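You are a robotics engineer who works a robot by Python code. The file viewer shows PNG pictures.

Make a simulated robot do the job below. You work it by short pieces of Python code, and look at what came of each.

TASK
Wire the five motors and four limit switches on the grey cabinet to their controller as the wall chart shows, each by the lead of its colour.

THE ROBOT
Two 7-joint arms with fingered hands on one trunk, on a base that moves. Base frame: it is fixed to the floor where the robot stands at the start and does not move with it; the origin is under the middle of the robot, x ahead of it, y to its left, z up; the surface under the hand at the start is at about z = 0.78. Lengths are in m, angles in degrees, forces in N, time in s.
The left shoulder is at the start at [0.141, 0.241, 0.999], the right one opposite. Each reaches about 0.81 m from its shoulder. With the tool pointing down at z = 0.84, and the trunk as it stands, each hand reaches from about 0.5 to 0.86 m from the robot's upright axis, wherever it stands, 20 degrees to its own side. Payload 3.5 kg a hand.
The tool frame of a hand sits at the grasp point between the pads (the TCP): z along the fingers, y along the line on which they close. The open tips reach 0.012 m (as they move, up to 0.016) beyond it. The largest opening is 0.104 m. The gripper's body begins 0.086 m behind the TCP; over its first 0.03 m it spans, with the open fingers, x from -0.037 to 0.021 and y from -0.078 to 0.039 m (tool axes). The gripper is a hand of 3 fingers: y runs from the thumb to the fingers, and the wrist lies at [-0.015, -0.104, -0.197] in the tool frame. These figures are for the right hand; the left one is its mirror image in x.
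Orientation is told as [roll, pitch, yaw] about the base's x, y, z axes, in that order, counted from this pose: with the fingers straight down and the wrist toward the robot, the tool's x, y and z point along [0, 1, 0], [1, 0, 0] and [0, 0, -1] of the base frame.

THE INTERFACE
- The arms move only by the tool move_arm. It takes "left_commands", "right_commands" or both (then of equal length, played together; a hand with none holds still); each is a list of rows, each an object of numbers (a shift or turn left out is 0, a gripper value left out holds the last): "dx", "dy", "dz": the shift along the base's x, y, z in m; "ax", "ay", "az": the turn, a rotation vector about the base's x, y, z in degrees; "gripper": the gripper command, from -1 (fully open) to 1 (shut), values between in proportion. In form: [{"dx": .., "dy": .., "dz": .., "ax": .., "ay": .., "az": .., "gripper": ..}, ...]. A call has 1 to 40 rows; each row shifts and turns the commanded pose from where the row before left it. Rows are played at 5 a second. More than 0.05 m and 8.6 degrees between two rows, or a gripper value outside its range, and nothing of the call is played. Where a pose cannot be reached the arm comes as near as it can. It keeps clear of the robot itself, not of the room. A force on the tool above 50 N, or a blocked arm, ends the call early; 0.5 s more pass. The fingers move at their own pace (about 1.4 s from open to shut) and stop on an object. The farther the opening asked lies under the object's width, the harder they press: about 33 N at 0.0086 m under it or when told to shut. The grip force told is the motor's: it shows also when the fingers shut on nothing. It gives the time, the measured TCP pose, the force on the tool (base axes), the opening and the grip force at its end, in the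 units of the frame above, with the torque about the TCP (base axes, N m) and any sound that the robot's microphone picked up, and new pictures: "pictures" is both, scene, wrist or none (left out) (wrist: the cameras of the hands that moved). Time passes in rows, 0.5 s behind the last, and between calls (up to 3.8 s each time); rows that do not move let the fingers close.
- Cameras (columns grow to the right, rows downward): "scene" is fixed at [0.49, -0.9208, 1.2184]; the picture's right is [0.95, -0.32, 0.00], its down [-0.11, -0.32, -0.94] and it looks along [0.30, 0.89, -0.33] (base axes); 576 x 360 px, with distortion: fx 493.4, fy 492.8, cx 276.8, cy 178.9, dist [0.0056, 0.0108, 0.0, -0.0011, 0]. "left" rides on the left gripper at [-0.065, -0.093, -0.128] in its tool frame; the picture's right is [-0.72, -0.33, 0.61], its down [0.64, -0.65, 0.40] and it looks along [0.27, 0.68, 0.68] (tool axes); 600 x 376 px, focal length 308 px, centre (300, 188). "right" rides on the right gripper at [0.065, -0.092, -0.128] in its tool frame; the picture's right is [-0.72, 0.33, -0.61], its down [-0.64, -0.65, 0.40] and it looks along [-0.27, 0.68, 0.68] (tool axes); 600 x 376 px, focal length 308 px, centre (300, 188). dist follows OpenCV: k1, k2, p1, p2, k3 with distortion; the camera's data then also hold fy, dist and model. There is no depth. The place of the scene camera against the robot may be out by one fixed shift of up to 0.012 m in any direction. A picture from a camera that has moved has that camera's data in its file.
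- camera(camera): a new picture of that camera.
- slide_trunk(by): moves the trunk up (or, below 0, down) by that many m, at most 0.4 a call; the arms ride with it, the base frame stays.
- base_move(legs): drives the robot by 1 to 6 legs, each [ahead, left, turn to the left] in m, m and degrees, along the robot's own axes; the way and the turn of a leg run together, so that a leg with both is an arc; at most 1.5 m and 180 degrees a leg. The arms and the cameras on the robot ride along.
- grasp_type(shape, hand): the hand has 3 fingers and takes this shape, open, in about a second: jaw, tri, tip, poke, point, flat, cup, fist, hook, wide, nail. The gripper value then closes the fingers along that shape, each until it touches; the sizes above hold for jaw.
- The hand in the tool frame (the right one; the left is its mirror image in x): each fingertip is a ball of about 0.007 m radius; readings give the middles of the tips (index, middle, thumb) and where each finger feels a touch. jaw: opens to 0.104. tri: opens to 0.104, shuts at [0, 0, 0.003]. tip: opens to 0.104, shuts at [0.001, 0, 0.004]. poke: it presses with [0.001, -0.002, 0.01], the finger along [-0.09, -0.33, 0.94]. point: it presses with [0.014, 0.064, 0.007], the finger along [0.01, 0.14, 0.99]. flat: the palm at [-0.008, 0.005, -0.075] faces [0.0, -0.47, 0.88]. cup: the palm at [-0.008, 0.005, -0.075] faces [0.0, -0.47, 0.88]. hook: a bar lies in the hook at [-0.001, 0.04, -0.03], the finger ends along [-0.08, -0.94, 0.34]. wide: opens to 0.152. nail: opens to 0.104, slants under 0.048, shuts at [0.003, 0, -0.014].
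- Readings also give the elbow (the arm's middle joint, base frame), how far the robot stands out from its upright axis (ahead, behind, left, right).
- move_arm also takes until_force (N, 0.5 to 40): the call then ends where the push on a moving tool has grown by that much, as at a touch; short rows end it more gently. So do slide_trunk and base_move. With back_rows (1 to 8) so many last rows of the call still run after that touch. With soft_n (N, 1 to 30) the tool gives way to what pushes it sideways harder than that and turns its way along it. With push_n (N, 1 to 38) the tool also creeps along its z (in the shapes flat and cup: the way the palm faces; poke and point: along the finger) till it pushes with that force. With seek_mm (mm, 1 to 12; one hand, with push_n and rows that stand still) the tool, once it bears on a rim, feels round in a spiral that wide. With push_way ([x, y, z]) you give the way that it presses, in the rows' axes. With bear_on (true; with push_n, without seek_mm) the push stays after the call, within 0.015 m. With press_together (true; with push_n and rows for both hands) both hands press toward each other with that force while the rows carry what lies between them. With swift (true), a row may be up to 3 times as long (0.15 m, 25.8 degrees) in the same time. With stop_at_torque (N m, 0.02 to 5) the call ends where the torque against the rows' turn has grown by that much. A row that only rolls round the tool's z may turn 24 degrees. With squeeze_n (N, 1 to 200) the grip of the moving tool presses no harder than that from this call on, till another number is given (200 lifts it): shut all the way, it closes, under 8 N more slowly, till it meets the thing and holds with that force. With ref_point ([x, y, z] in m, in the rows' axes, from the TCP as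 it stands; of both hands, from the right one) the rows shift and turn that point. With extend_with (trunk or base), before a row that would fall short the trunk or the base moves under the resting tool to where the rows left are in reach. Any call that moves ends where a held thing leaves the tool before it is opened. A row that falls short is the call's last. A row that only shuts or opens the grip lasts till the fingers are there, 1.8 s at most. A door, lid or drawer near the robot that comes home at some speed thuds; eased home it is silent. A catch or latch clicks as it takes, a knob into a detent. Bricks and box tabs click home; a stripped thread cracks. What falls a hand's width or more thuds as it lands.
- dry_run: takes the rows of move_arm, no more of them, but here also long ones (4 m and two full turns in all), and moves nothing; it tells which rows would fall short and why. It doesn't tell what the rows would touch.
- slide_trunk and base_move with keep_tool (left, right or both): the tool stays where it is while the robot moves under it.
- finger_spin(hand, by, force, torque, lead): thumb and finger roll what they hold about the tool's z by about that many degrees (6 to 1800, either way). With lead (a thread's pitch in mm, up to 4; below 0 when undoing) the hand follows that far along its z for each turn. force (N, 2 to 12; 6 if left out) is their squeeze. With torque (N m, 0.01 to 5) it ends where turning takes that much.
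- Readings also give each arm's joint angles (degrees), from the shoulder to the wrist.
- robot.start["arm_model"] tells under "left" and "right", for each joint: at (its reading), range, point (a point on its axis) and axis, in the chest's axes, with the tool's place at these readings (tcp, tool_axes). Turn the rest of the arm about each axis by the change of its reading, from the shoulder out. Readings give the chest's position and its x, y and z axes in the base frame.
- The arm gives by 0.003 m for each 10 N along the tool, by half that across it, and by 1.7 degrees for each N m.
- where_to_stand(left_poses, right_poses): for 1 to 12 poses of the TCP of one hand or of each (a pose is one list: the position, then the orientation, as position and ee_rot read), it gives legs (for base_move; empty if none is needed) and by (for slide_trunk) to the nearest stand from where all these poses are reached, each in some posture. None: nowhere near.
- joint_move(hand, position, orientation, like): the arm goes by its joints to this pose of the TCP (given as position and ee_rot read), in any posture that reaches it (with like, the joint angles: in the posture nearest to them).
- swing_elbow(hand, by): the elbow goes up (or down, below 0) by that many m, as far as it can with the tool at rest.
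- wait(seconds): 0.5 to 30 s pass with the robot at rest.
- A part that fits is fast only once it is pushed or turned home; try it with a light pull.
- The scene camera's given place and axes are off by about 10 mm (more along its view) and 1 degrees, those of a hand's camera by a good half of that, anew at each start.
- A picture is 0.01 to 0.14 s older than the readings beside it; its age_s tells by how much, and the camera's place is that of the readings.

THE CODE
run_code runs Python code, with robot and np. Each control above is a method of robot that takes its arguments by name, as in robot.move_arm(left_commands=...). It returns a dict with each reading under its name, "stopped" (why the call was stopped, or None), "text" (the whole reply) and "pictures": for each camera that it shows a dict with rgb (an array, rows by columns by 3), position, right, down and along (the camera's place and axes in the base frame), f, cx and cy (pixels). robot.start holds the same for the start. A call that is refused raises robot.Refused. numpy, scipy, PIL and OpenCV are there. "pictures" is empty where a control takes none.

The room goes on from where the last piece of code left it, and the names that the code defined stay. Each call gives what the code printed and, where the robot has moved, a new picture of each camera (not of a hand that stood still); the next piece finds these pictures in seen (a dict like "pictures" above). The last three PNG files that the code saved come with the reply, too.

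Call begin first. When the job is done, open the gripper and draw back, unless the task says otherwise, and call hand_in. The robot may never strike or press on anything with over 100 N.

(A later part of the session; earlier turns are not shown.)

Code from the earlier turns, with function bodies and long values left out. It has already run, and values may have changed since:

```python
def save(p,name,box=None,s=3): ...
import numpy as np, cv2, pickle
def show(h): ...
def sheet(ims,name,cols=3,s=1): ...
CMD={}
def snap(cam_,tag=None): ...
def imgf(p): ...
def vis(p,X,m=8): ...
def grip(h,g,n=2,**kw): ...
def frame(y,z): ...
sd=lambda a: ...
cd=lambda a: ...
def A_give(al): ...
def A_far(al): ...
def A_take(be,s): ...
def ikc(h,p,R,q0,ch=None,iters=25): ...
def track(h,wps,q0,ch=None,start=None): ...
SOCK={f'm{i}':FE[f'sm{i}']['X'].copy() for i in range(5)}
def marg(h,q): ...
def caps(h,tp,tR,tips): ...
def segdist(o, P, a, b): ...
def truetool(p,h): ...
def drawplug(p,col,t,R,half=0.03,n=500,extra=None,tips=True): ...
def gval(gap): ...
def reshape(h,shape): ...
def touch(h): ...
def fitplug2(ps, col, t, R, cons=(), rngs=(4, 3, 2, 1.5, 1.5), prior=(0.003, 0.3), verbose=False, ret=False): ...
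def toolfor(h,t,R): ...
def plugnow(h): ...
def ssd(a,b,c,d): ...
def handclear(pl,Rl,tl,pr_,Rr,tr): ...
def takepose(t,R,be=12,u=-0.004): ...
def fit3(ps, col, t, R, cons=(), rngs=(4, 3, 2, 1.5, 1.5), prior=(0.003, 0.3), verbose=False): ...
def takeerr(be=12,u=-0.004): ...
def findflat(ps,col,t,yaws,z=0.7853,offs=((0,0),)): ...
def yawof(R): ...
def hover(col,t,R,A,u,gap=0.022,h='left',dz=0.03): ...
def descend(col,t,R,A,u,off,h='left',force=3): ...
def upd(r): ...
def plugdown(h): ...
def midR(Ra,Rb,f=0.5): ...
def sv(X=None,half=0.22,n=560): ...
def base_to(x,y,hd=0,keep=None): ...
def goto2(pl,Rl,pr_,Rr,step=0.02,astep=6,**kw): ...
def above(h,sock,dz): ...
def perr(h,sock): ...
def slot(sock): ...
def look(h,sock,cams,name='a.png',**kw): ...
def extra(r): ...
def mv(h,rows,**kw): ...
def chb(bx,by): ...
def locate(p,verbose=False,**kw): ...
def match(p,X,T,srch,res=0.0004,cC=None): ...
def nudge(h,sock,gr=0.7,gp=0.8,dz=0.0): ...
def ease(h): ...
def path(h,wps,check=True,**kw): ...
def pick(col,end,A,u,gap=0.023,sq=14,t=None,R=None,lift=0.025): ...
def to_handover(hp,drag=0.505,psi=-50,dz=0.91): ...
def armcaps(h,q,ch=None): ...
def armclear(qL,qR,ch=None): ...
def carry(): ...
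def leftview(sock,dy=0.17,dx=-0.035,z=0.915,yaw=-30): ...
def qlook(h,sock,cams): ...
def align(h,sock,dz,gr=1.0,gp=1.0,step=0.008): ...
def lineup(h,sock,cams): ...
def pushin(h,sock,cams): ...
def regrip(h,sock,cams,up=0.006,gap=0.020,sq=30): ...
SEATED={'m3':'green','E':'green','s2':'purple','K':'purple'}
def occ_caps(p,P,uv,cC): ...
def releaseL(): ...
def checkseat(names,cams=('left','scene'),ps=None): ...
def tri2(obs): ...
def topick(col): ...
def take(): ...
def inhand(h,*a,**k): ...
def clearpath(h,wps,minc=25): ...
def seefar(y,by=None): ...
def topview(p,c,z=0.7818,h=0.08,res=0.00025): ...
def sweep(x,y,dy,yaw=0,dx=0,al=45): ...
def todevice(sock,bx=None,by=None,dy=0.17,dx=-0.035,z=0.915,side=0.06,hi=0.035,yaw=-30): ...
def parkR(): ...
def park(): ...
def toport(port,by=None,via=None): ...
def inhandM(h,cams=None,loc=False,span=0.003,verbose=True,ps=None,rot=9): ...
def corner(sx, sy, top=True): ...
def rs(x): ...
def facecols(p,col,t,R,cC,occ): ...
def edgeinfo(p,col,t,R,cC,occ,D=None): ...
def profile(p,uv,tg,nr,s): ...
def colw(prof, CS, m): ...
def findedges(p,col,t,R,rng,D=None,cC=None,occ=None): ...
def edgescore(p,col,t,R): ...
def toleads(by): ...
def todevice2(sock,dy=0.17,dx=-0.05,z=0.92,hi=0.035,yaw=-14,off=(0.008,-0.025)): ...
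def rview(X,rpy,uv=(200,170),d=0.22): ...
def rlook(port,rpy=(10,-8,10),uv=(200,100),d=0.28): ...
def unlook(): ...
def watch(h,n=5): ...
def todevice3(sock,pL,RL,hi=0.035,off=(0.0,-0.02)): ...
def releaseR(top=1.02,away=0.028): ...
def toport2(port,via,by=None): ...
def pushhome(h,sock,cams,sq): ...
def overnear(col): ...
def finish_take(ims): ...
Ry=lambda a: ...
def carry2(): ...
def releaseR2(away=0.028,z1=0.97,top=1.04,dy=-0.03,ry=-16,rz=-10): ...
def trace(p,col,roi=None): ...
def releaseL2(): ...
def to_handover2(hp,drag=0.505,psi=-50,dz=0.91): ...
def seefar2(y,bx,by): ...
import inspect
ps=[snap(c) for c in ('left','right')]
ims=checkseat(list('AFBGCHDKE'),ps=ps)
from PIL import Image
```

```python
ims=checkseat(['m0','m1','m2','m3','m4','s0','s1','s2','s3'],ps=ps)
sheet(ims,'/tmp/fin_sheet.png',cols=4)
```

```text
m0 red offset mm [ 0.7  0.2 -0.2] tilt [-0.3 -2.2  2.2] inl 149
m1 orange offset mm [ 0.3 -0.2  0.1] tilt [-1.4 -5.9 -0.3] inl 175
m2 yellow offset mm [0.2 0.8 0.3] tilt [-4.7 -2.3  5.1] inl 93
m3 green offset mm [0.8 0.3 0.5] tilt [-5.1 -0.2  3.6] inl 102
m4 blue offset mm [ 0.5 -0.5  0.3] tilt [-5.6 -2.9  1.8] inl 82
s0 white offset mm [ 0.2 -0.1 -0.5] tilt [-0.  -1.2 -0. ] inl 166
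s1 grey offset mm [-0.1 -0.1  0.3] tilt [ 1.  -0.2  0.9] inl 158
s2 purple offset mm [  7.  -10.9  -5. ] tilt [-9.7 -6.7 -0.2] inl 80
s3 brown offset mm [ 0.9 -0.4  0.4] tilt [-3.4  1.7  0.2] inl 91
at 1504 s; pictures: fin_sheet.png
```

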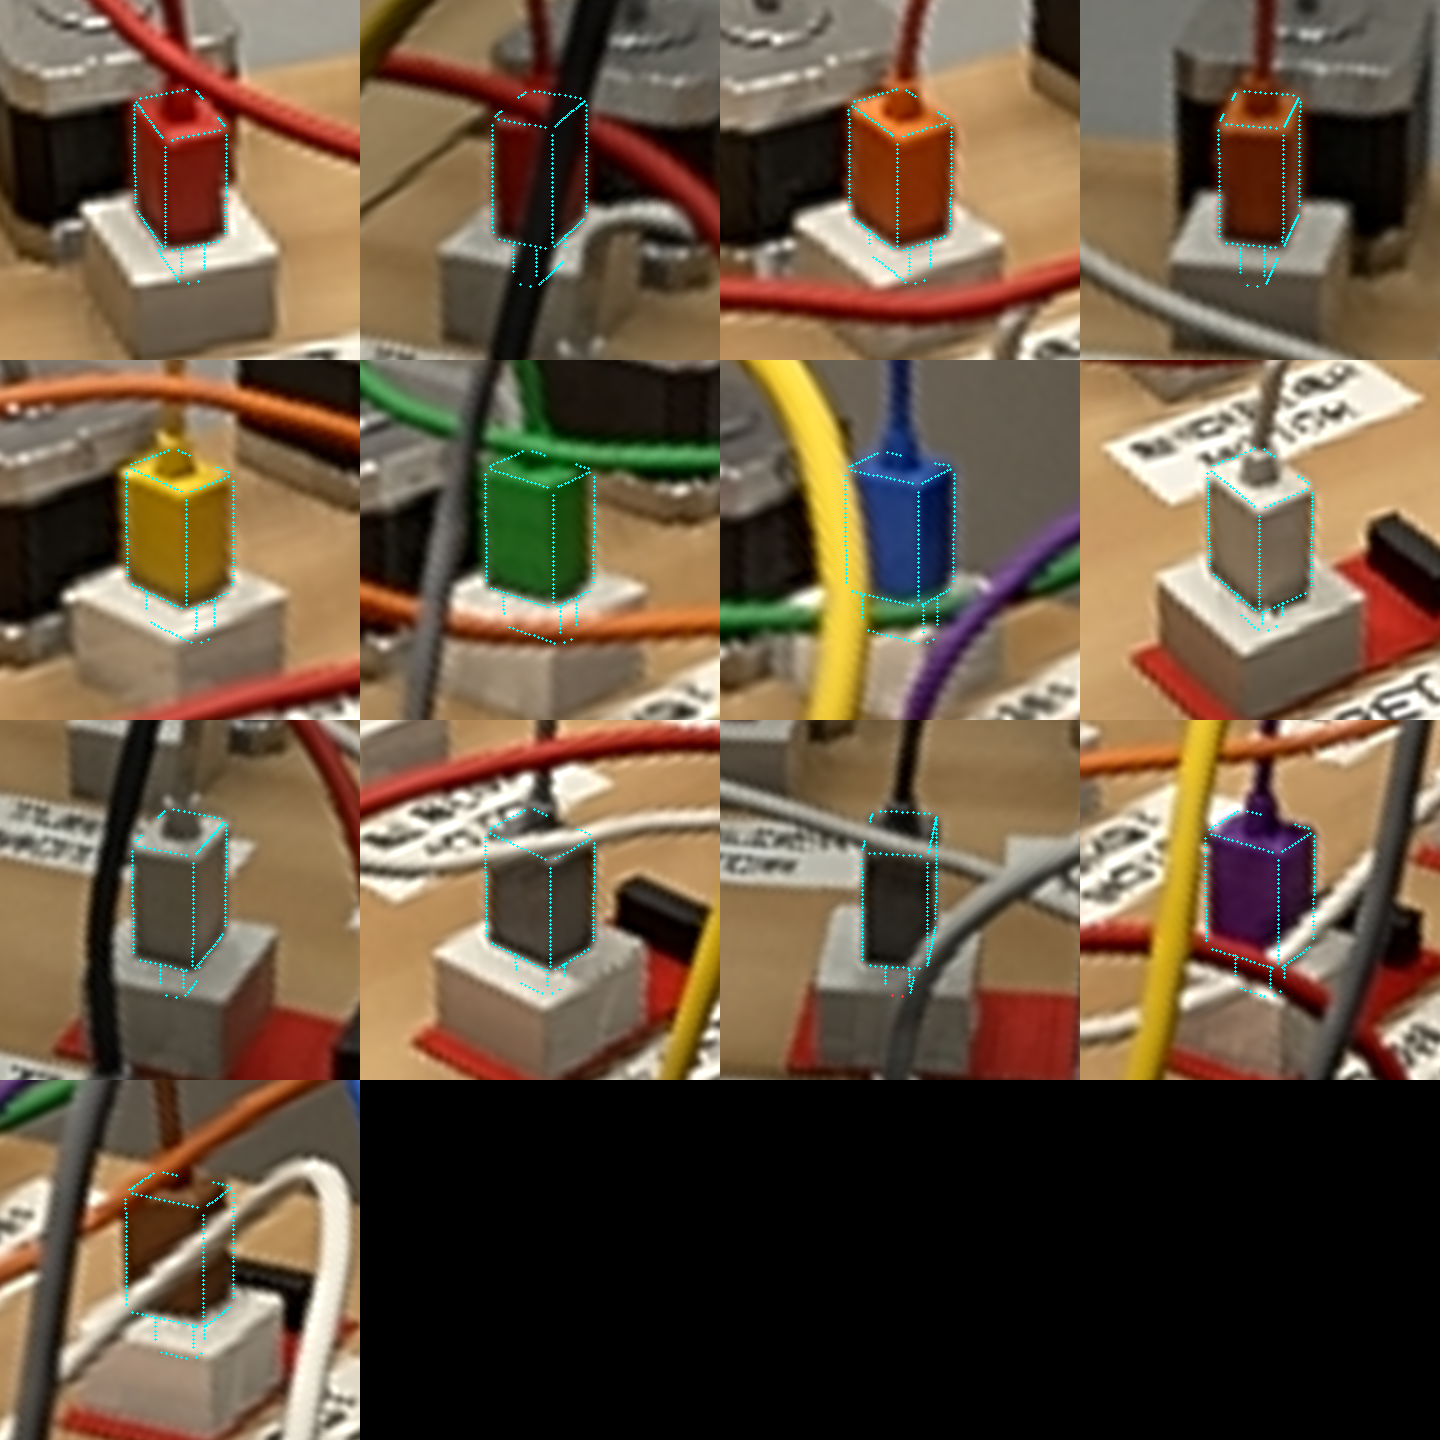

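```python
R_=CMD['right'][1]
path('right',[(np.array([0.40,-0.24,0.91]),R_),(np.array([0.395,-0.385,0.91]),R_)])
upd(robot.wait(seconds=0.5)); show('right')
p2=snap('right'); locate(p2)
ims=checkseat(['C','H','D','K','s2','s1','m2'],ps=[ps[0],p2])
sheet(ims,'/tmp/fin_sheet.png',cols=4)
Image.fromarray(p2['rgb']).resize((1200,752),Image.LANCZOS).save('/tmp/fin_r.png')
```

```text
right p [0.3913, -0.3872, 0.9117] rpy [9.8, -8.3, 10.1] F [-0.2, 0.0, 0.1] T [0.02, -0.03, 0.02] gap 0.0224 gf 0.1 q [124.8, 96.8, -87.1, 118.3, 96.6, -60.6, 14.3] stop None
C blue offset mm [-0.1 -0.1  0.5] tilt [ 0.1 -2.2 -0.1] inl 143
H brown offset mm [ 0.4  0.2 -0.4] tilt [-0.6 -0.1 -1.5] inl 131
D orange offset mm [-0.8 -0.5  1. ] tilt [ 2.  -3.2 -0.3] inl 89
K purple offset mm [-0.6 -0.2  0.5] tilt [ 0.8 -1.7 -1.6] inl 78
s2 purple offset mm [-0.1 -0.2 -0.4] tilt [ 0.1 -0.3  3.1] inl 164
s1 grey offset mm [-0.1 -0.1  0.2] tilt [ 0.1 -0.3  0.4] inl 166
m2 yellow offset mm [ 0.6  0.4 -0. ] tilt [-1.6 -2.9  0.1] inl 158
at 1506 s; pictures: scene, right, fin_sheet.png, fin_r.png
```

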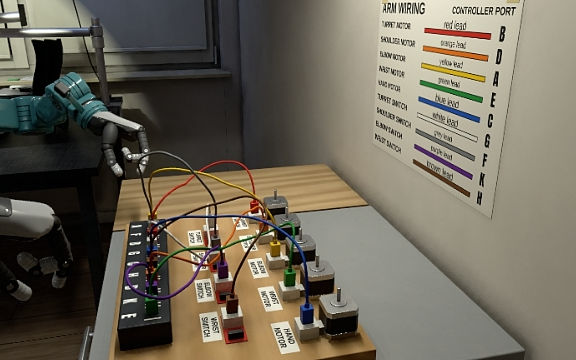

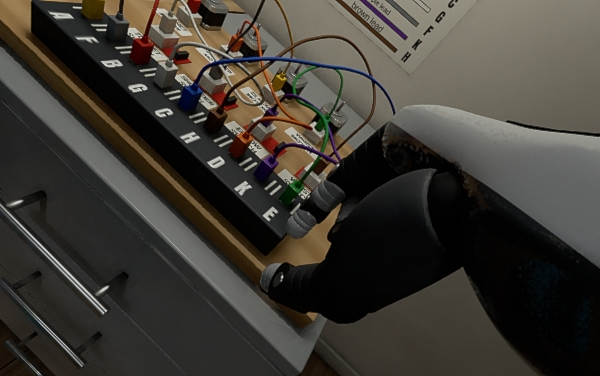

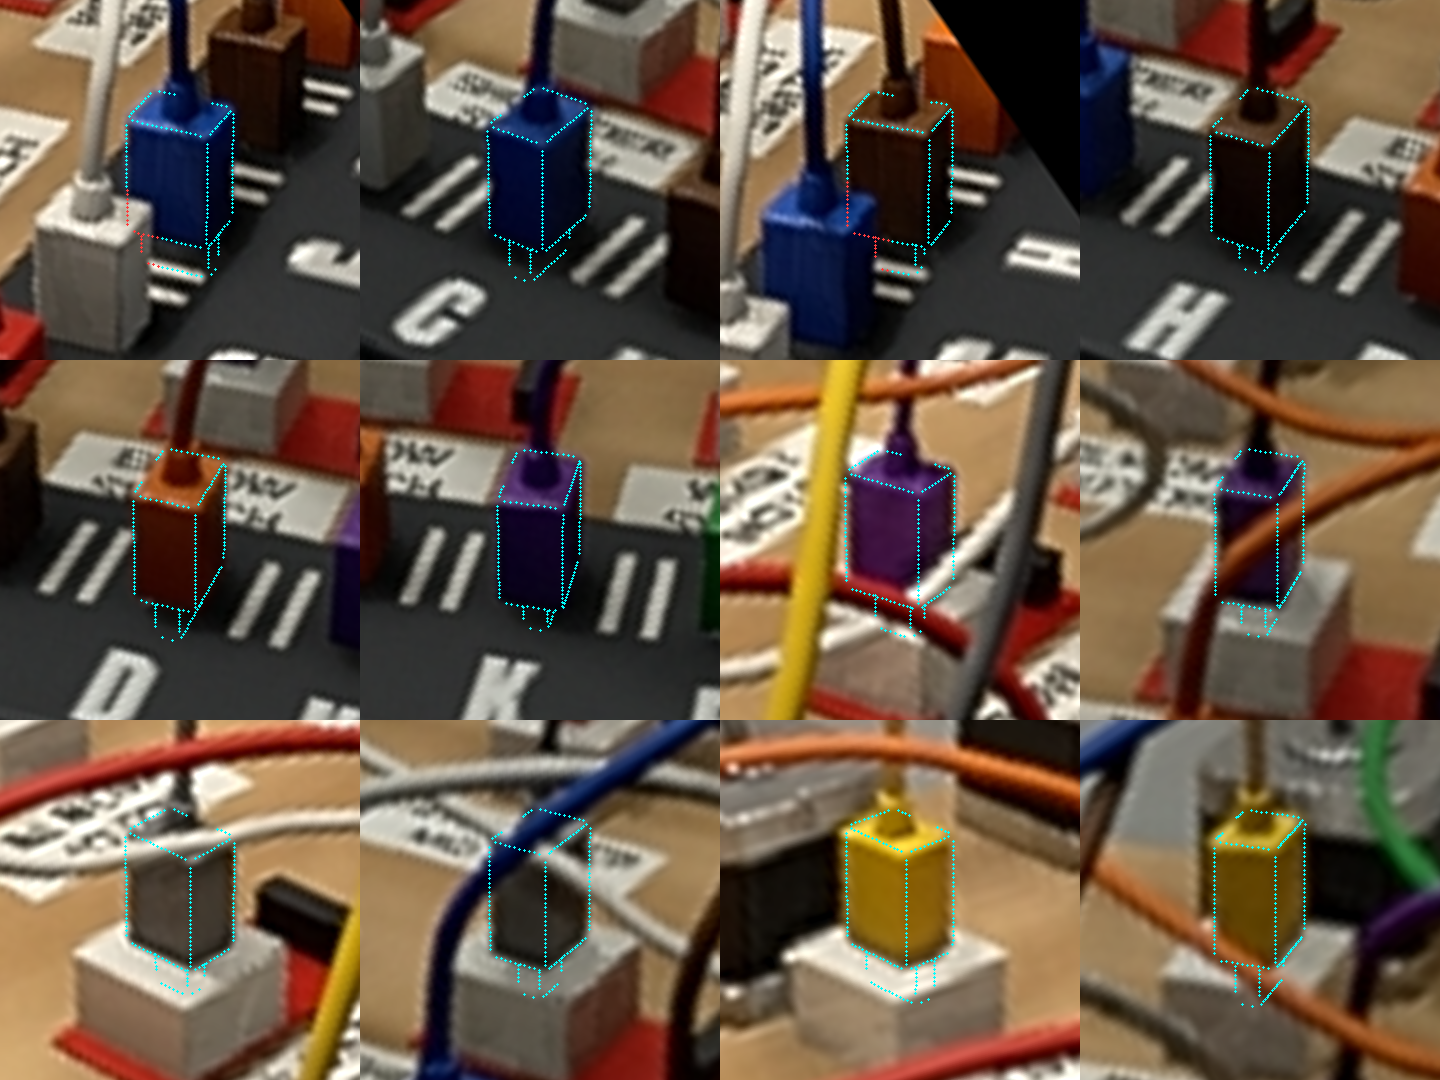

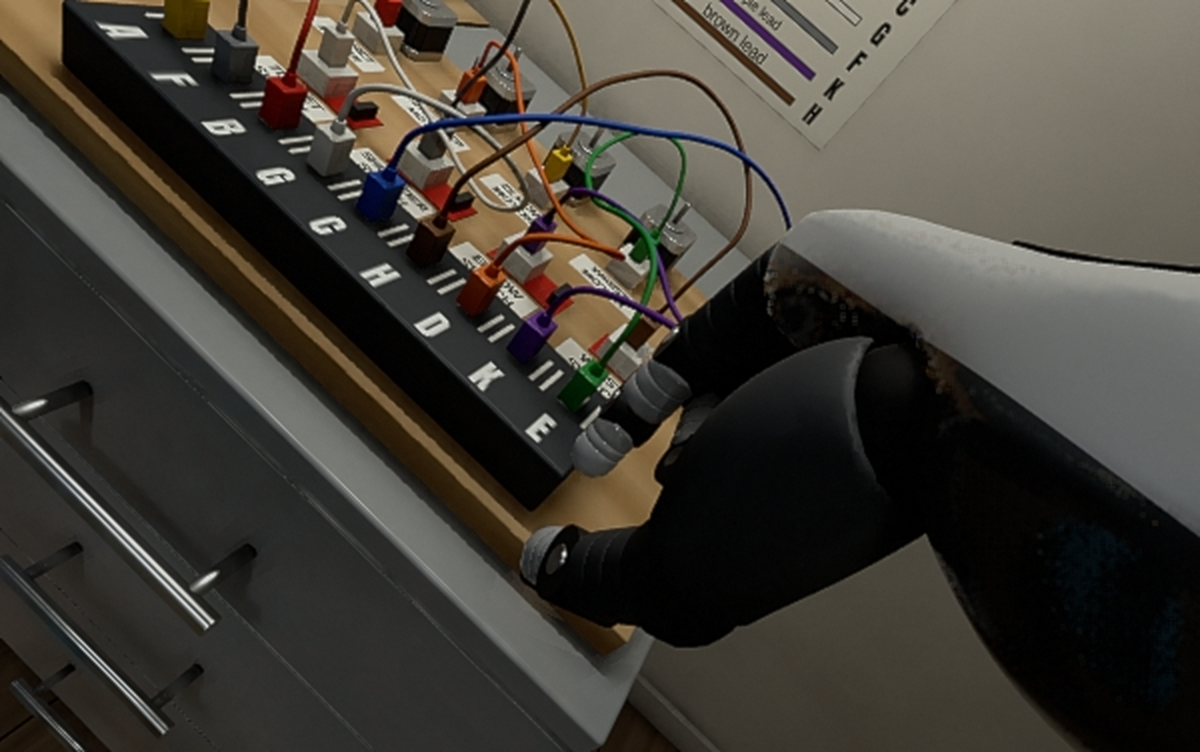

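```python
RL=CMD['left'][1]; RR=CMD['right'][1]
path('left',[(np.array([0.46,0.08,0.95]),RL),(np.array([0.40,0.14,1.0]),RL)]); show('left')
path('right',[(np.array([0.36,-0.39,0.99]),RR)]); show('right')
r=robot.move_arm(left_commands=[{'gripper':-1}]+[{}]*4,right_commands=[{'gripper':-1}]+[{}]*4); upd(r)
r=robot.wait(seconds=3); upd(r); show('left'); show('right'); print(r.get('heard'))
pS=snap('scene')
save(pS,'/tmp/fin_chart.png',box=(360,0,540,230),s=5)
save(pS,'/tmp/fin_board.png',box=(100,130,400,360),s=4)
ims=checkseat(['m3','m4','s3','E'],ps=[ps[0],ps[1],p2,pS])
```

```text
left p [0.3996, 0.1411, 0.9984] rpy [-44.7, 0.6, -0.5] F [-0.1, 0.3, -0.5] T [0.0, 0.03, 0.0] gap 0.0246 gf 0.1 q [100.0, 63.8, -49.3, 130.7, 85.0, -66.7, 85.3] stop None
right p [0.3562, -0.3903, 0.9906] rpy [9.7, -8.3, 10.1] F [0.6, 0.3, -0.1] T [-0.01, -0.01, 0.02] gap 0.0224 gf 0.2 q [130.4, 96.0, -74.9, 116.4, 103.5, -76.6, 16.1] stop None
left p [0.3999, 0.1409, 0.9983] rpy [-44.7, 0.7, -0.5] F [-0.2, -0.6, -0.2] T [0.0, -0.02, 0.0] gap 0.1 gf 0.1 q [100.0, 63.7, -49.4, 130.5, 85.0, -66.7, 85.2] stop None
right p [0.356, -0.3907, 0.9905] rpy [9.7, -8.3, 10.1] F [-1.0, -0.6, -0.1] T [-0.02, -0.02, 0.0] gap 0.0999 gf 0.0 q [130.4, 96.0, -74.9, 116.4, 103.5, -76.7, 16.0] stop None
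None
m3 green offset mm [0.8 0.2 0.1] tilt [-1.6  1.3  0.2] inl 242
m4 blue offset mm [ 0.1 -0.1  0.1] tilt [-2.4 -0.6  2.8] inl 169
s3 brown offset mm [ 0.8 -0.2  0.2] tilt [ 1.   2.1 -0.5] inl 252
E green offset mm [ 0.1 -0.1 -0.2] tilt [-0.7 -1.4 -1. ] inl 206
at 1515 s; pictures: scene, right, left, fin_chart.png, fin_board.png
```

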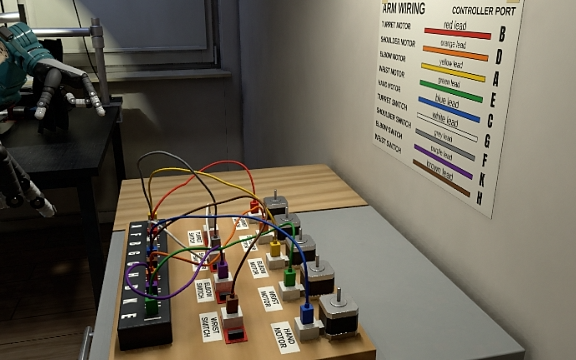

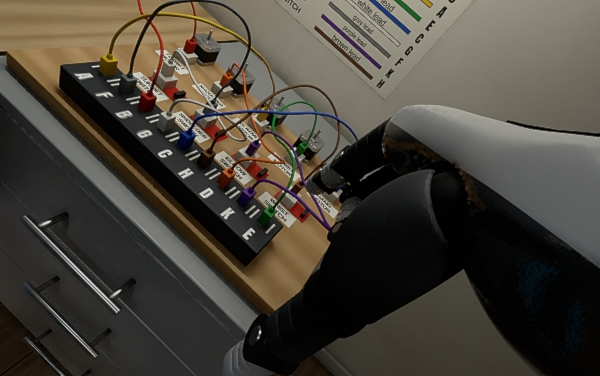

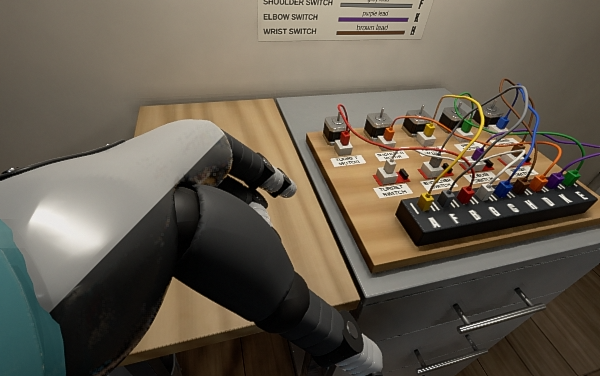

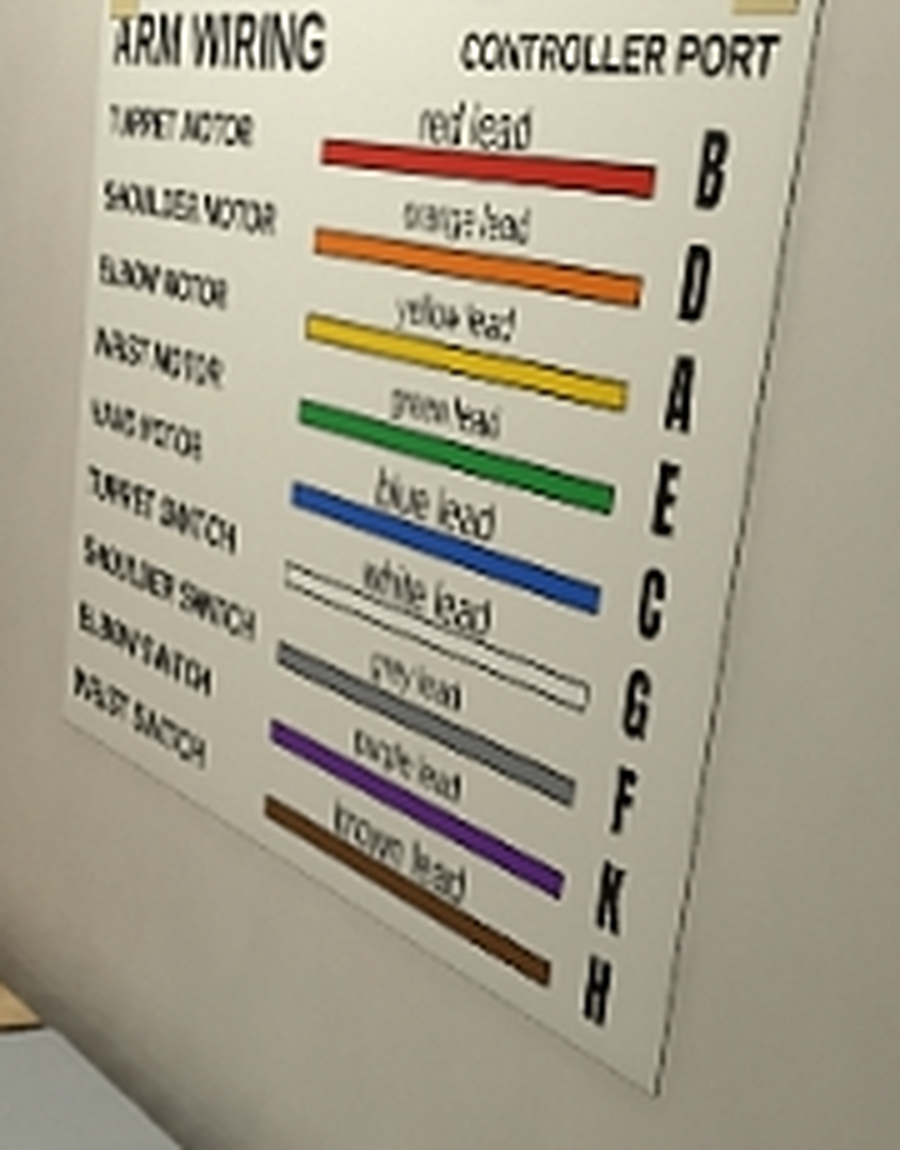

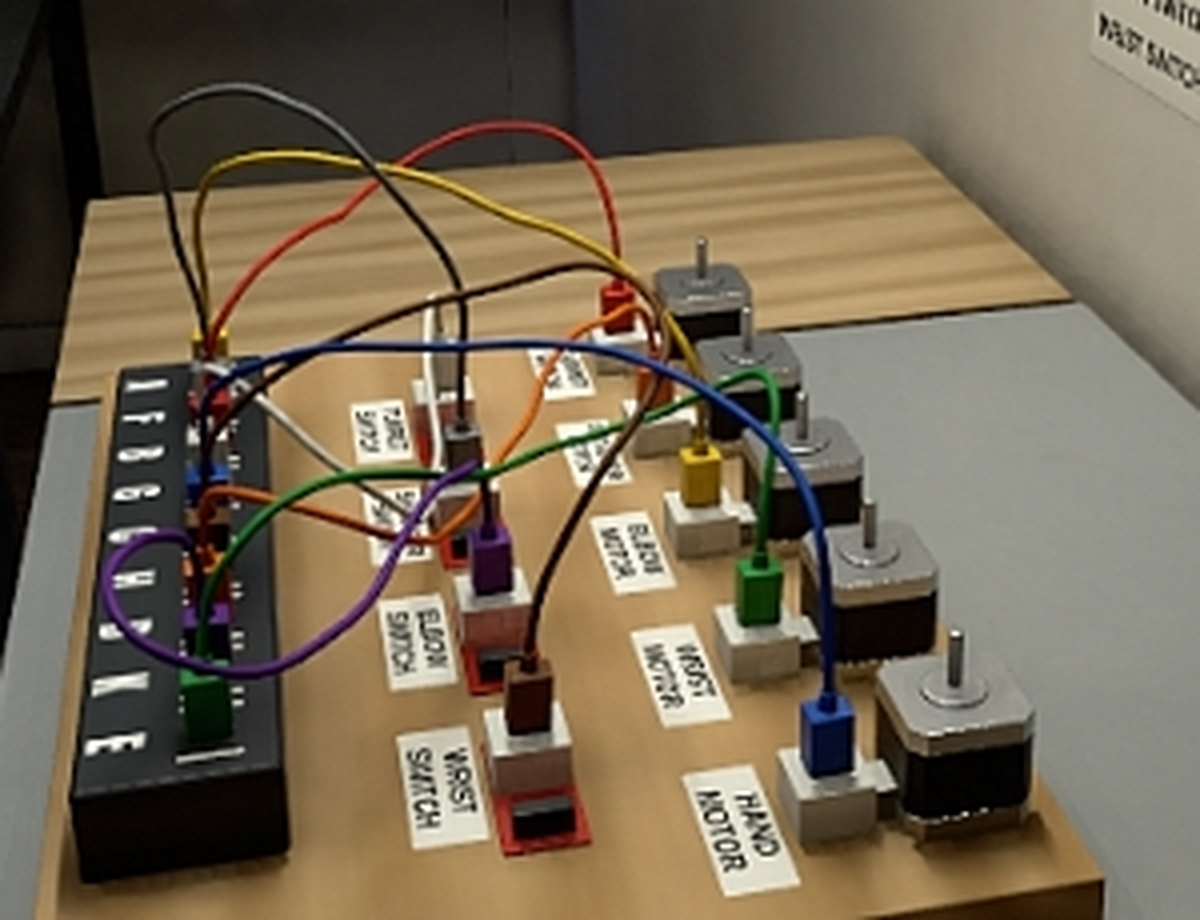

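Request:
hand_in()

```text
Handed in.
```

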